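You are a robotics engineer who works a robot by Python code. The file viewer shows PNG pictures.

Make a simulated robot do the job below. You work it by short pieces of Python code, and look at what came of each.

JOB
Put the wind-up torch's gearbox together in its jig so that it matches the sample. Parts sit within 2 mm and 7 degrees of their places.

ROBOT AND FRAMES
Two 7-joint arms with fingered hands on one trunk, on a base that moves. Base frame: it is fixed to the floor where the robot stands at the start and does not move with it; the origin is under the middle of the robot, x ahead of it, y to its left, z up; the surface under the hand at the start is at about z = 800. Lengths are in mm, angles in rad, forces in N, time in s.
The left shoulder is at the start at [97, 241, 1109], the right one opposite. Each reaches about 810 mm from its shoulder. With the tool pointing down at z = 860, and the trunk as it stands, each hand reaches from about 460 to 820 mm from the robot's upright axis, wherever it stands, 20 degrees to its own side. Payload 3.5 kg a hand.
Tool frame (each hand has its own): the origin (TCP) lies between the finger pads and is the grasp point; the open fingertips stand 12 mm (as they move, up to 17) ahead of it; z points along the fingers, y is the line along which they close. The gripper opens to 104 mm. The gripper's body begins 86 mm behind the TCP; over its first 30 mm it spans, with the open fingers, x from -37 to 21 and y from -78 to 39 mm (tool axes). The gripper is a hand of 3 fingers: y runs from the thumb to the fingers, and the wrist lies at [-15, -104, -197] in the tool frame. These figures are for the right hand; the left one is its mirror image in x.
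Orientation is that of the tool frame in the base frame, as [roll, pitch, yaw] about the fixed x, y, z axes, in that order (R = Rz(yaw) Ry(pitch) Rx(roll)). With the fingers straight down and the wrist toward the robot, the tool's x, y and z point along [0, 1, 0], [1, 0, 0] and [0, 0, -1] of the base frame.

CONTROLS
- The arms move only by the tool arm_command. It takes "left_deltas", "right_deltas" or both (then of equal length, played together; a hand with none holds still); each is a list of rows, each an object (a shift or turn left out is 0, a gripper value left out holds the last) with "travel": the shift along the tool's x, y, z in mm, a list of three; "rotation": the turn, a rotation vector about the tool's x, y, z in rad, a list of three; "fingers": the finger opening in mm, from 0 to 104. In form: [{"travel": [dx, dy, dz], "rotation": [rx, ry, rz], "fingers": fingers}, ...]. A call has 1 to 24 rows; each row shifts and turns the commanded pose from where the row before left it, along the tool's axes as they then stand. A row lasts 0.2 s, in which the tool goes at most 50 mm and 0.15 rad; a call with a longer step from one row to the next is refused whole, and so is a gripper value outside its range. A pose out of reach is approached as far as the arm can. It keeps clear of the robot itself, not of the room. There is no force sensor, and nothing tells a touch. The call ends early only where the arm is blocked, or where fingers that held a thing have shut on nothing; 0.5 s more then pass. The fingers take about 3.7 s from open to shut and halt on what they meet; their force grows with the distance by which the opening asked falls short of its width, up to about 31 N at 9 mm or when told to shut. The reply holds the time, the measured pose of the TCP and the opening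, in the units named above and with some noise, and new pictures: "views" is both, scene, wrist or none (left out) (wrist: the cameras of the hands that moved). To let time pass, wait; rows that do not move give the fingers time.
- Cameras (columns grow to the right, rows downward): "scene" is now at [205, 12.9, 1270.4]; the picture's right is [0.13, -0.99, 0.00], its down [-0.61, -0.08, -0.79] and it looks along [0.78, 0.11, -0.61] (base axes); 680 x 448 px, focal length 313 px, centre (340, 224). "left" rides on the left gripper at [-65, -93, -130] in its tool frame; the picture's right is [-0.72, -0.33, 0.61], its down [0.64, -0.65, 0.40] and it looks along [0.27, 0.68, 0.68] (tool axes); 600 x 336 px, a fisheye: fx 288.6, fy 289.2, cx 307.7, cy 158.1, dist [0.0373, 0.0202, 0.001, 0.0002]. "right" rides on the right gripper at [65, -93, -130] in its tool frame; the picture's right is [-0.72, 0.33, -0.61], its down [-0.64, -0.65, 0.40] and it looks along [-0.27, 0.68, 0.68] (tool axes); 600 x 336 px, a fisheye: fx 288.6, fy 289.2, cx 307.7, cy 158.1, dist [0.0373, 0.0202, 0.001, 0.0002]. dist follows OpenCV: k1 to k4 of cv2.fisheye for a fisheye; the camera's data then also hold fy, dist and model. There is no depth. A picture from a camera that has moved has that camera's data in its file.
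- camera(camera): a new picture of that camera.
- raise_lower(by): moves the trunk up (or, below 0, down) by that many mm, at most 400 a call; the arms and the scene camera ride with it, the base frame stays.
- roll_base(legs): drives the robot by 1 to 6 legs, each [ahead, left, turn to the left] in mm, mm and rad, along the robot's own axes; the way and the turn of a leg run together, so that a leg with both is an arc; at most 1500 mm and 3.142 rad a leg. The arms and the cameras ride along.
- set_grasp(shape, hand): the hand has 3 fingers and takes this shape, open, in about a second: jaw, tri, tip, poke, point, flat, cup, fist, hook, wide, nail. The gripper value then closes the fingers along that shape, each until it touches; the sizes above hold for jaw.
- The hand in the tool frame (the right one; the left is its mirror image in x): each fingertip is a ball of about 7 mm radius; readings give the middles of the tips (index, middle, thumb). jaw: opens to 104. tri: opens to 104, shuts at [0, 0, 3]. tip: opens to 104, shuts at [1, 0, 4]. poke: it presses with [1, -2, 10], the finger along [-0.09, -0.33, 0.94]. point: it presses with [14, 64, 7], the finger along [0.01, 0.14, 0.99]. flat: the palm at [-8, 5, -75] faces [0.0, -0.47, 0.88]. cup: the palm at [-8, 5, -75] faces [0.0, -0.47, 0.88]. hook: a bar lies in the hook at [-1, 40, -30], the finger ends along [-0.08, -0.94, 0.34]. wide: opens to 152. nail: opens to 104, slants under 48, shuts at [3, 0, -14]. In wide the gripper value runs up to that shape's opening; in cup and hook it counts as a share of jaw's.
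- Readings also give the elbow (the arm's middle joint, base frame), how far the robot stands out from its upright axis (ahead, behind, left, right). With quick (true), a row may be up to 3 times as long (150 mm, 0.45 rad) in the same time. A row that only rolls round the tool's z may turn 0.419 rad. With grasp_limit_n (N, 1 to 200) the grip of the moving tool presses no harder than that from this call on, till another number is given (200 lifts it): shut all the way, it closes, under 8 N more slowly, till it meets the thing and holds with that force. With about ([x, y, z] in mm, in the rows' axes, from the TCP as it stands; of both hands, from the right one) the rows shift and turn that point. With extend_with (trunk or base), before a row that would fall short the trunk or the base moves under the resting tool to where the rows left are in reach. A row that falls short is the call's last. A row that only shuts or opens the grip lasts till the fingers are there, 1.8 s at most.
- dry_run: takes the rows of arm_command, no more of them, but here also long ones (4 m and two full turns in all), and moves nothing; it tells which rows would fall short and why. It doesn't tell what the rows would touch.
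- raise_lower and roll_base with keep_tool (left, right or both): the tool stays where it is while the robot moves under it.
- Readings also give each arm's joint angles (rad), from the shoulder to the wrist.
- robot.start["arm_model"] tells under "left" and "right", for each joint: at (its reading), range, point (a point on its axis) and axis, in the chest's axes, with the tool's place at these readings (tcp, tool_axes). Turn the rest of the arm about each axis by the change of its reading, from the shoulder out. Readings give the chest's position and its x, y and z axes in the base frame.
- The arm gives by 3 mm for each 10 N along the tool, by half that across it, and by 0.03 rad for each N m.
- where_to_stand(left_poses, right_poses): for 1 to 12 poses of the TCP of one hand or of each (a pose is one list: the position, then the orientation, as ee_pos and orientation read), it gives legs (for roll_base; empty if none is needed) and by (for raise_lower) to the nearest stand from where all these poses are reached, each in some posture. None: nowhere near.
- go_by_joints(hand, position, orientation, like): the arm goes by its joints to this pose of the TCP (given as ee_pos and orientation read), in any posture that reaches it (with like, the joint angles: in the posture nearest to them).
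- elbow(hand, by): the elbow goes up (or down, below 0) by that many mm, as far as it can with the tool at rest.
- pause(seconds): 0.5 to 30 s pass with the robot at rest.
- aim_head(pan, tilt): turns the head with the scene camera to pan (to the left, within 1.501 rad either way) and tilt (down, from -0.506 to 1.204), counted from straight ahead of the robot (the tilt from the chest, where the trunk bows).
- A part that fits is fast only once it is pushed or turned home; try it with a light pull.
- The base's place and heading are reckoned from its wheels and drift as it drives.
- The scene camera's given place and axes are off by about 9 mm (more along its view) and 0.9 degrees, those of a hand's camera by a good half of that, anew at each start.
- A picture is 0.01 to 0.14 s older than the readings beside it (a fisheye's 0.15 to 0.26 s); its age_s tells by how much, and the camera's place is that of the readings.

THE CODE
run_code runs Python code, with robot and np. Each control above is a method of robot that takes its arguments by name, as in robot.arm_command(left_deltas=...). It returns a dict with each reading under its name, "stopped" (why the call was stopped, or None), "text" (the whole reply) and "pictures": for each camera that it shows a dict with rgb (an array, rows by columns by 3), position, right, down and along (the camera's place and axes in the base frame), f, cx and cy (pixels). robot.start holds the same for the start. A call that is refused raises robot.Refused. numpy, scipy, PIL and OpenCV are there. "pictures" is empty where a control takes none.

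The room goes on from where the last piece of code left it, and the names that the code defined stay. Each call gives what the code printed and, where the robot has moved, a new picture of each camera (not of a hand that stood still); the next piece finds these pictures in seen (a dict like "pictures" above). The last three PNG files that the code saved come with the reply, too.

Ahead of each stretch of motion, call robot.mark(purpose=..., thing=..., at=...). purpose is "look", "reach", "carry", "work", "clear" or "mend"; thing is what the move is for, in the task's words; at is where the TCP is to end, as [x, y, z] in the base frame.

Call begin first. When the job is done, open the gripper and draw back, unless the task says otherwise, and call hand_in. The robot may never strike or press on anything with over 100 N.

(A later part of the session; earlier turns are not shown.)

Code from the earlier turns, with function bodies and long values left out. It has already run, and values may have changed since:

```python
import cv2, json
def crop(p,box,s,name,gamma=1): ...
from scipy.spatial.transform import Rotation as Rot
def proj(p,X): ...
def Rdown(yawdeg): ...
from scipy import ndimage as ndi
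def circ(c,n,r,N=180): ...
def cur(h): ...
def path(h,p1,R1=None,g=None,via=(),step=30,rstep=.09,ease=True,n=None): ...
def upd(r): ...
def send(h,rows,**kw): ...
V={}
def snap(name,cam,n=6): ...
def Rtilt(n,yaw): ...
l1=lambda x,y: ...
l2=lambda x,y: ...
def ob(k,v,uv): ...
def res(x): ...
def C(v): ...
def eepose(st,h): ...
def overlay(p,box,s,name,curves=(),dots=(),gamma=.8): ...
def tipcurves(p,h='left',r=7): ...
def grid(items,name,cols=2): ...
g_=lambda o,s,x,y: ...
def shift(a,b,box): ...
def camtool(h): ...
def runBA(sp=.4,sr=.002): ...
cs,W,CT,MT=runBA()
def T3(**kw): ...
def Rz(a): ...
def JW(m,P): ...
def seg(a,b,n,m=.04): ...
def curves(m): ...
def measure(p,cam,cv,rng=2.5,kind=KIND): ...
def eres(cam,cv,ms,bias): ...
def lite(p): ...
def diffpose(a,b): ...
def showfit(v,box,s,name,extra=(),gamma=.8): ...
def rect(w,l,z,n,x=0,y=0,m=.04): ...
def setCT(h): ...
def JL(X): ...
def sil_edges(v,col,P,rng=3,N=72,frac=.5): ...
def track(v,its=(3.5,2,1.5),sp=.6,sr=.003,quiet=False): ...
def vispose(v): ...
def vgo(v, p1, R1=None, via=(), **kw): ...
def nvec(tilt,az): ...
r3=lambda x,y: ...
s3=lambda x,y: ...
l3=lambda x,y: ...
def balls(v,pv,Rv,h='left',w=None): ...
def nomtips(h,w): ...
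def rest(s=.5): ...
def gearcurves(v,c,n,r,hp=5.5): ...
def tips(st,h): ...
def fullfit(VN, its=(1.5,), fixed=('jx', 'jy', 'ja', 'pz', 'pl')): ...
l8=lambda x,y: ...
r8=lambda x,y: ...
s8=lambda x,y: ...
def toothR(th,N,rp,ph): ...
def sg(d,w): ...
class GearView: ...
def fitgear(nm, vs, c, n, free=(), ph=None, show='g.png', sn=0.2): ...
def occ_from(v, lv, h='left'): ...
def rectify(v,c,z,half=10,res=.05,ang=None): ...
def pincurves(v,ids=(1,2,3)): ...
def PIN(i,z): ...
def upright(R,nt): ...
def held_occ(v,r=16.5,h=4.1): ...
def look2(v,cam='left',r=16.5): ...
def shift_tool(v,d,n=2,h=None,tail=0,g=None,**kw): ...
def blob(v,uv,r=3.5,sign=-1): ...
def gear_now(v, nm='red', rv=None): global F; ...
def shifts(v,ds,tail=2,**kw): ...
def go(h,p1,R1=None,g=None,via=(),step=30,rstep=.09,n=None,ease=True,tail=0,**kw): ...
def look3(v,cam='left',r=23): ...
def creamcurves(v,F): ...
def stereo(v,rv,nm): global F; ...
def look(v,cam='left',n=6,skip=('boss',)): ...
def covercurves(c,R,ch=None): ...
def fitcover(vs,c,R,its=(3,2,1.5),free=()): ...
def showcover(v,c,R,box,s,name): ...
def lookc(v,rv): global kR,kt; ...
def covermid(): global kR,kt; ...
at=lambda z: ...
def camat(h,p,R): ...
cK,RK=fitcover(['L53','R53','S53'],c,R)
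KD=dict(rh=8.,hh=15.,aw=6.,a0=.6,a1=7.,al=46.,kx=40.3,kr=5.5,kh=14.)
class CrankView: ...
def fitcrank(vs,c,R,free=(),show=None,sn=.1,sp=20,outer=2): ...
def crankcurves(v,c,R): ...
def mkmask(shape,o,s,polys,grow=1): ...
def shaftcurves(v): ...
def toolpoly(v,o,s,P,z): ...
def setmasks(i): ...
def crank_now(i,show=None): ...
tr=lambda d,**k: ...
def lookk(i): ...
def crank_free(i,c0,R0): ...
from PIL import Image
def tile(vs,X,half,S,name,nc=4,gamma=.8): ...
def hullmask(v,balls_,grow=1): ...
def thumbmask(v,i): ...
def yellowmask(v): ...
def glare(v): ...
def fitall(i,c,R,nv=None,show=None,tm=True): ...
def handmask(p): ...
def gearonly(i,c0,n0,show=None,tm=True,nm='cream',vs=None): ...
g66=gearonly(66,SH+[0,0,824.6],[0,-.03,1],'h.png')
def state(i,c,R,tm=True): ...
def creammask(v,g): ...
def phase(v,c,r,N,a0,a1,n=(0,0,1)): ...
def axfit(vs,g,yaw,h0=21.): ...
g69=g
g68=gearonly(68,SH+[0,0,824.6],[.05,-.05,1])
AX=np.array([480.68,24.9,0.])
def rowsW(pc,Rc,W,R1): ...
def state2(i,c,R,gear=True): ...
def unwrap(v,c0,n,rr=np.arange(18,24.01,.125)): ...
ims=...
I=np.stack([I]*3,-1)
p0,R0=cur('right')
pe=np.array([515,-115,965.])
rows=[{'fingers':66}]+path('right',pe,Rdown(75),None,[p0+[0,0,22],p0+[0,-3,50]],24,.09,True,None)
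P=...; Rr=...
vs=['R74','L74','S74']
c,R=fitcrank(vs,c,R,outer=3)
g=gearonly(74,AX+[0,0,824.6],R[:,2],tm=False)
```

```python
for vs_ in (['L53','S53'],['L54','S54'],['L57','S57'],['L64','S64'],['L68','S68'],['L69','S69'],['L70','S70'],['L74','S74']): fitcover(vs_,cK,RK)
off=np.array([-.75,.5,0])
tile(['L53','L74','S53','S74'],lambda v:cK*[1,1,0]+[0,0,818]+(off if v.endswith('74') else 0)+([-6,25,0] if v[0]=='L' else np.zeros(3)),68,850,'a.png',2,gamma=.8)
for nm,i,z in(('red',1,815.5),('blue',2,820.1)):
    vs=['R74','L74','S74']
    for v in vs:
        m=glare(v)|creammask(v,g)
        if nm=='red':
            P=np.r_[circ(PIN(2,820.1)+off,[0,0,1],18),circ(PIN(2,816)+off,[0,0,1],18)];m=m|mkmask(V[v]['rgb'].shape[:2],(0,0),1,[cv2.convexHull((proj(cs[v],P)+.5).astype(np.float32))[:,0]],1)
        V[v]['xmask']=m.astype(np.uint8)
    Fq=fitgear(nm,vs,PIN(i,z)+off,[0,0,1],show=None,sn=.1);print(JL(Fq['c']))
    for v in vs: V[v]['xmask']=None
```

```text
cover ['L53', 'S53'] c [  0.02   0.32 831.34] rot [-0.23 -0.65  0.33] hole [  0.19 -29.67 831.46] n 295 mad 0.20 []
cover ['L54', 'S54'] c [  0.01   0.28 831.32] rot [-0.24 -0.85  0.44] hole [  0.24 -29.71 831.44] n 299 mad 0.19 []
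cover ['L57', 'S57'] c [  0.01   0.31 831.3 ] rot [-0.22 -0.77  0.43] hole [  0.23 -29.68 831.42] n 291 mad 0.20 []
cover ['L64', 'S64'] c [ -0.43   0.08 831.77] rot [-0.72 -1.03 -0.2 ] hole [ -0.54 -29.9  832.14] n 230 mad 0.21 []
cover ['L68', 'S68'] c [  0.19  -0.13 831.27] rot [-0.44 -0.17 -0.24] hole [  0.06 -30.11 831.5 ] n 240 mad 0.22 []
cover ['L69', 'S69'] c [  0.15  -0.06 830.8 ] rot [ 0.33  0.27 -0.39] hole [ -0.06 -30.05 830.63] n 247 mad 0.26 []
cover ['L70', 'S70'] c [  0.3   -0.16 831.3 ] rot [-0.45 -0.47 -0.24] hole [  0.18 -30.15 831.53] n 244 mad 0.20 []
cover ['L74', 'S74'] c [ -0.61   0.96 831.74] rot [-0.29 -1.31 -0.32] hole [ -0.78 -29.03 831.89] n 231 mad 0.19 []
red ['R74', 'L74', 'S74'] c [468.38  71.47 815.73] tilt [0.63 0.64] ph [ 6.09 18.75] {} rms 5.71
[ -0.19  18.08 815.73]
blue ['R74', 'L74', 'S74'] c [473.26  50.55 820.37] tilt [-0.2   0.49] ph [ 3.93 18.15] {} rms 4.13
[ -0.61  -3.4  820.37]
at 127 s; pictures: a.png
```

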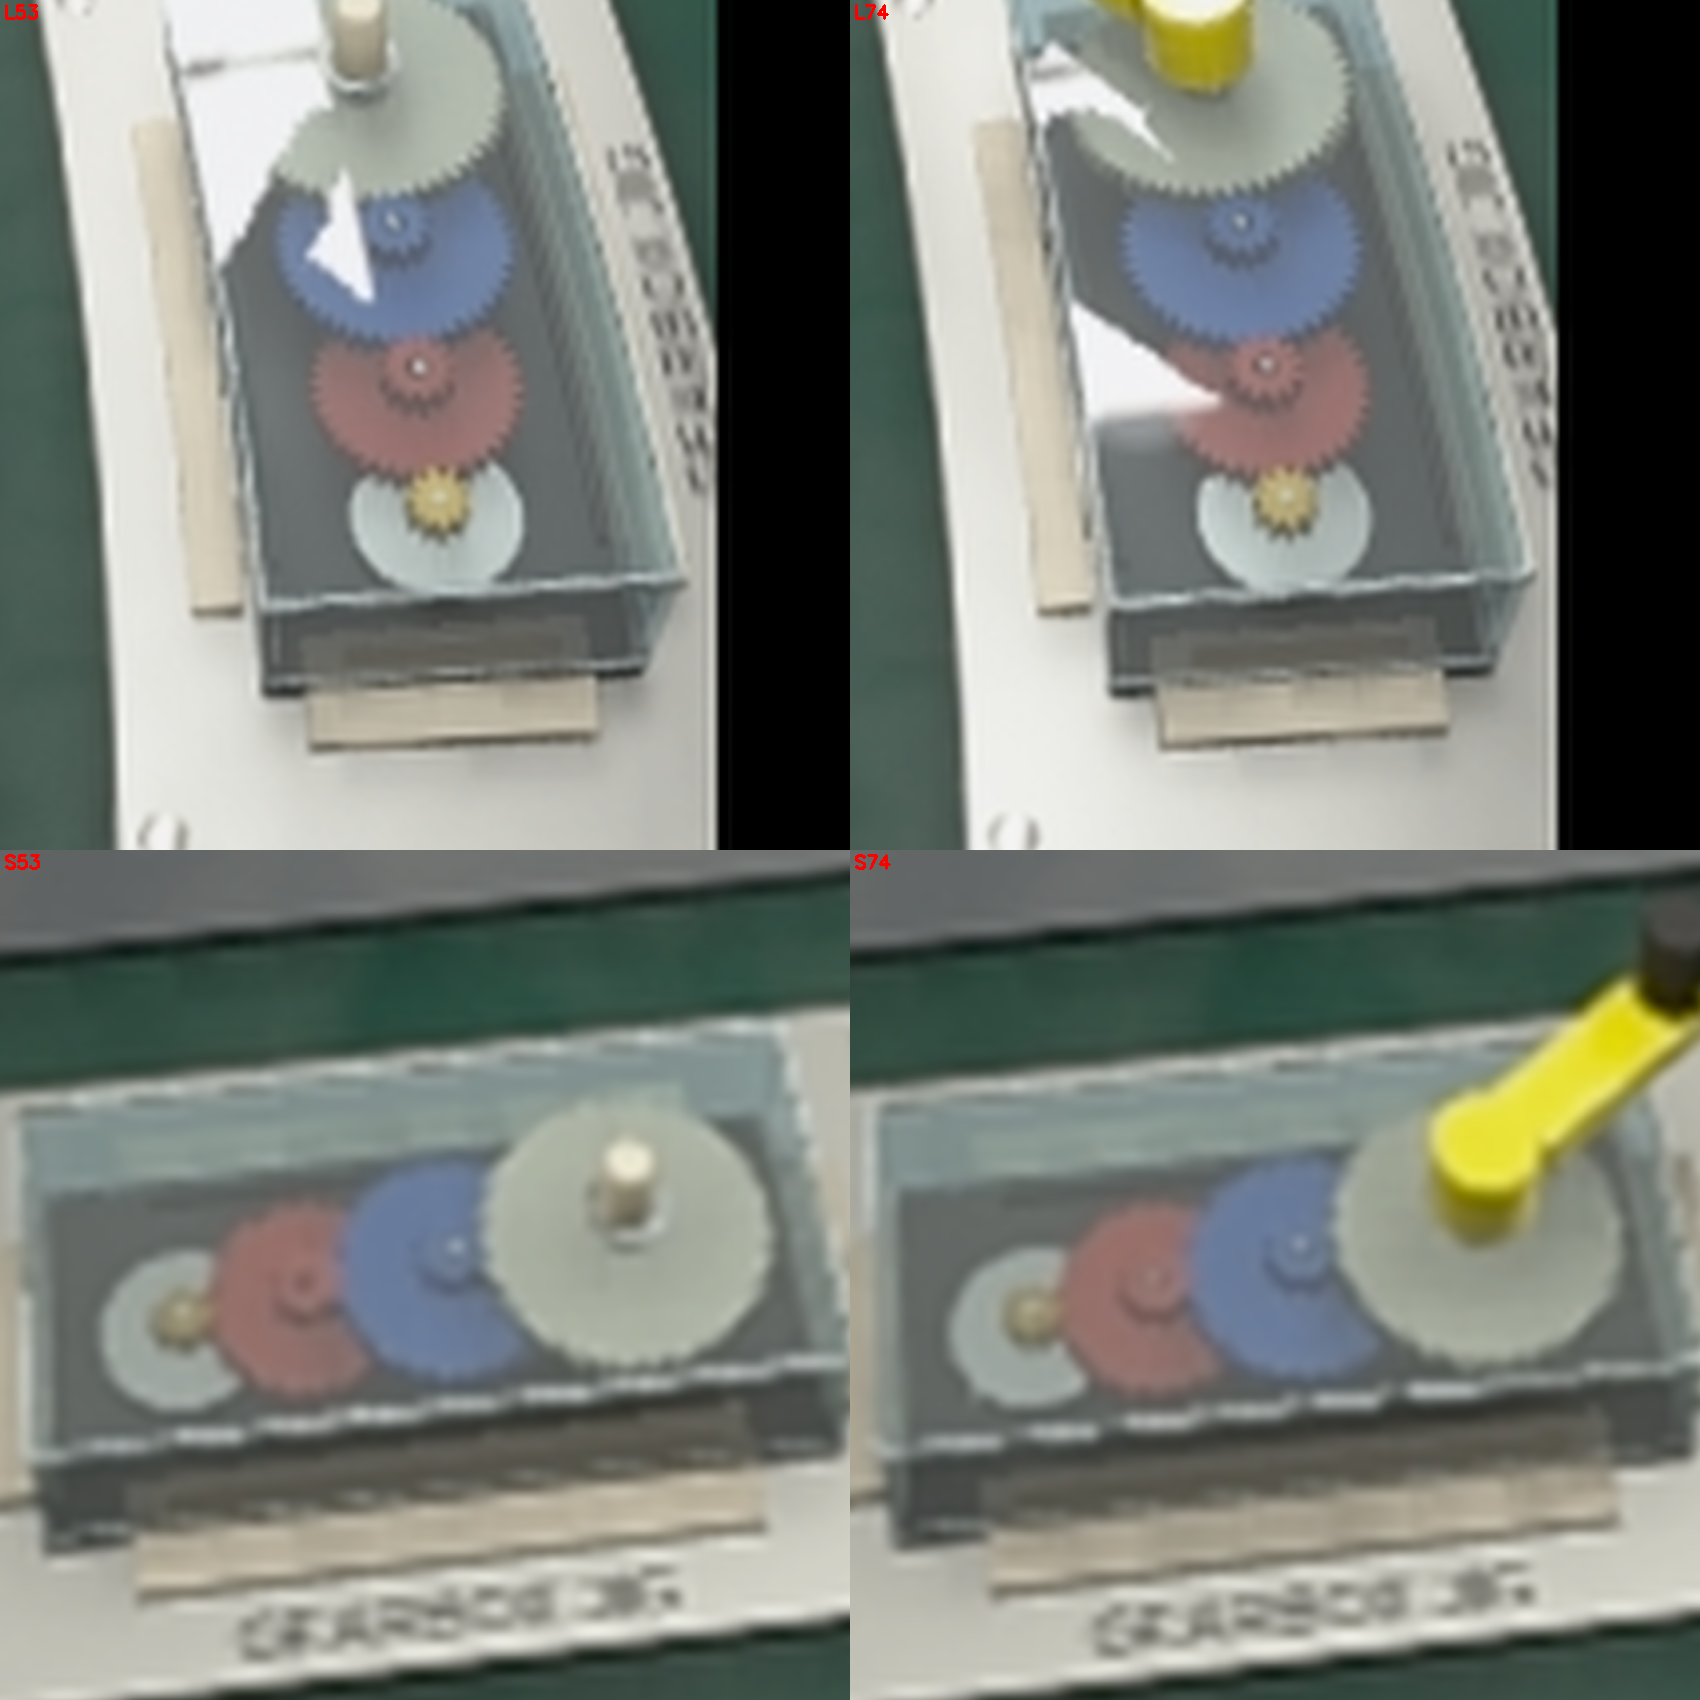

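```python
Image.fromarray(np.concatenate([V['S0']['rgb'],V['S74']['rgb']])).resize((1224,1613),Image.LANCZOS).save('a.png')
```

```text
at 127 s; pictures: a.png
```

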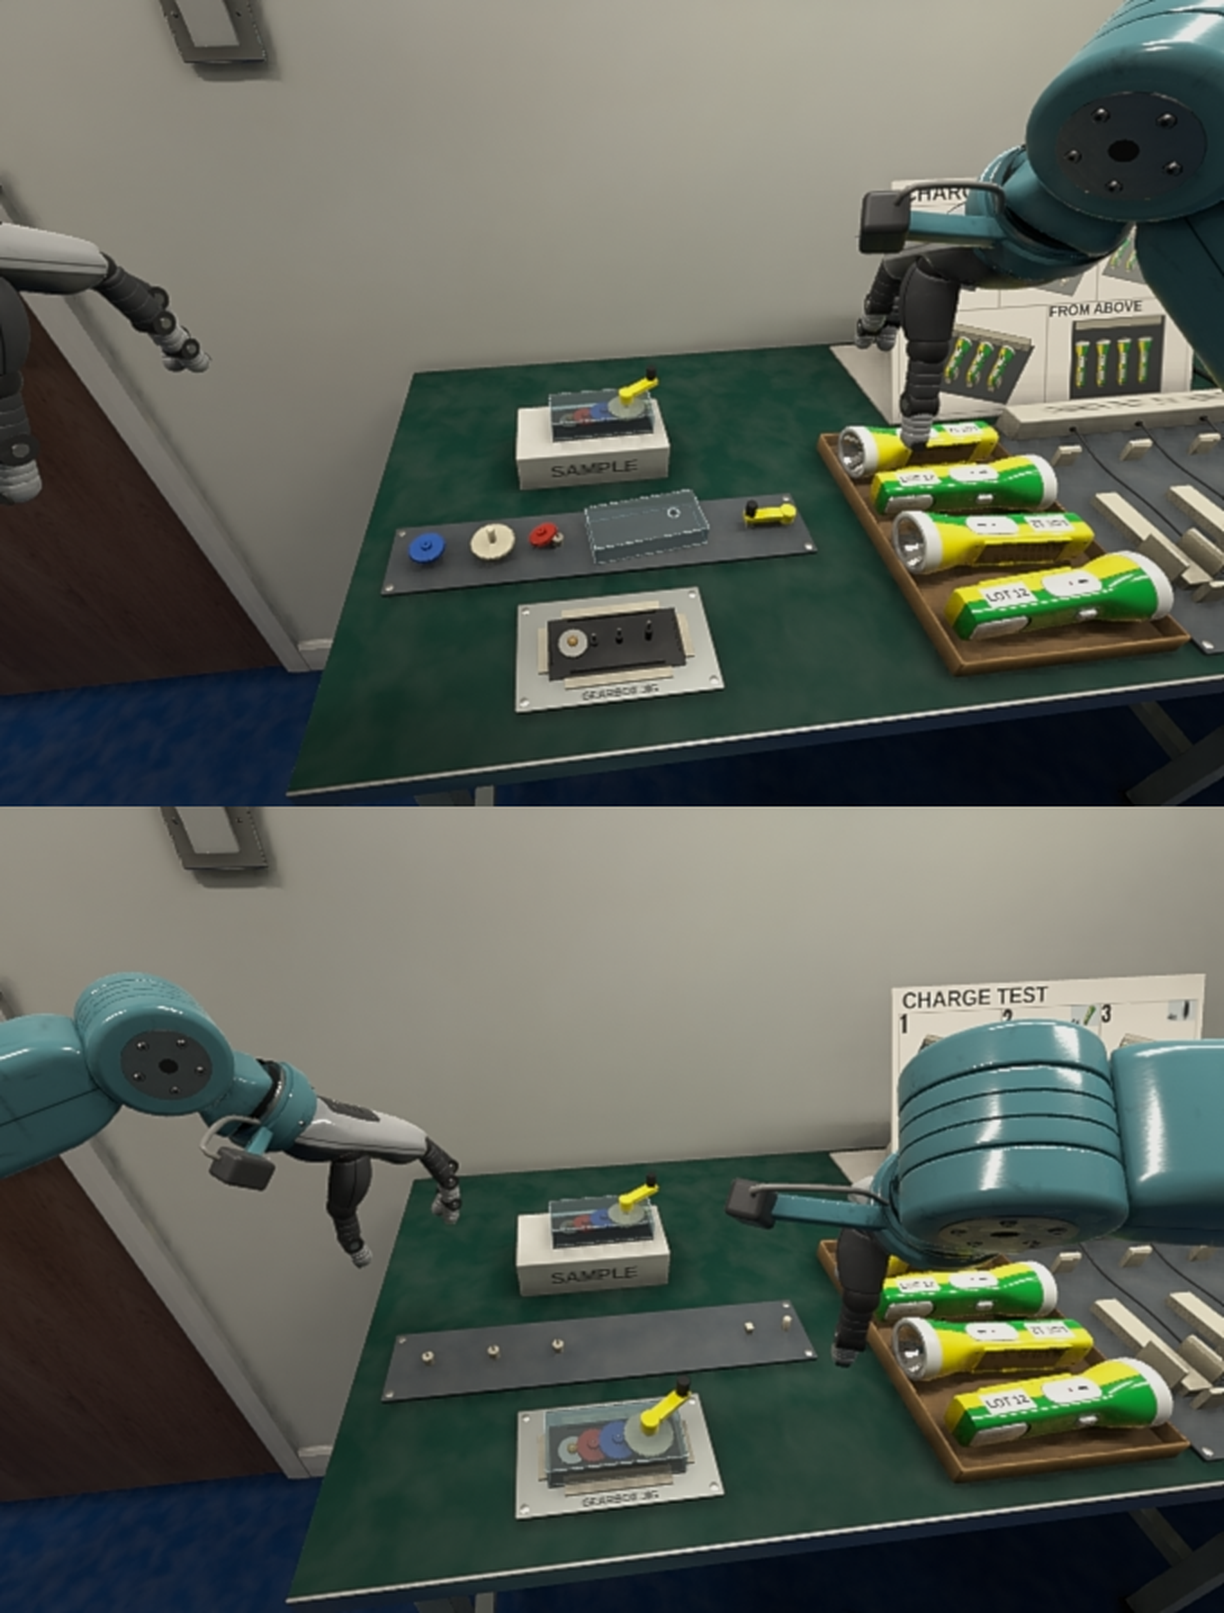

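Request:
hand_in()

```text
Handed in.
```

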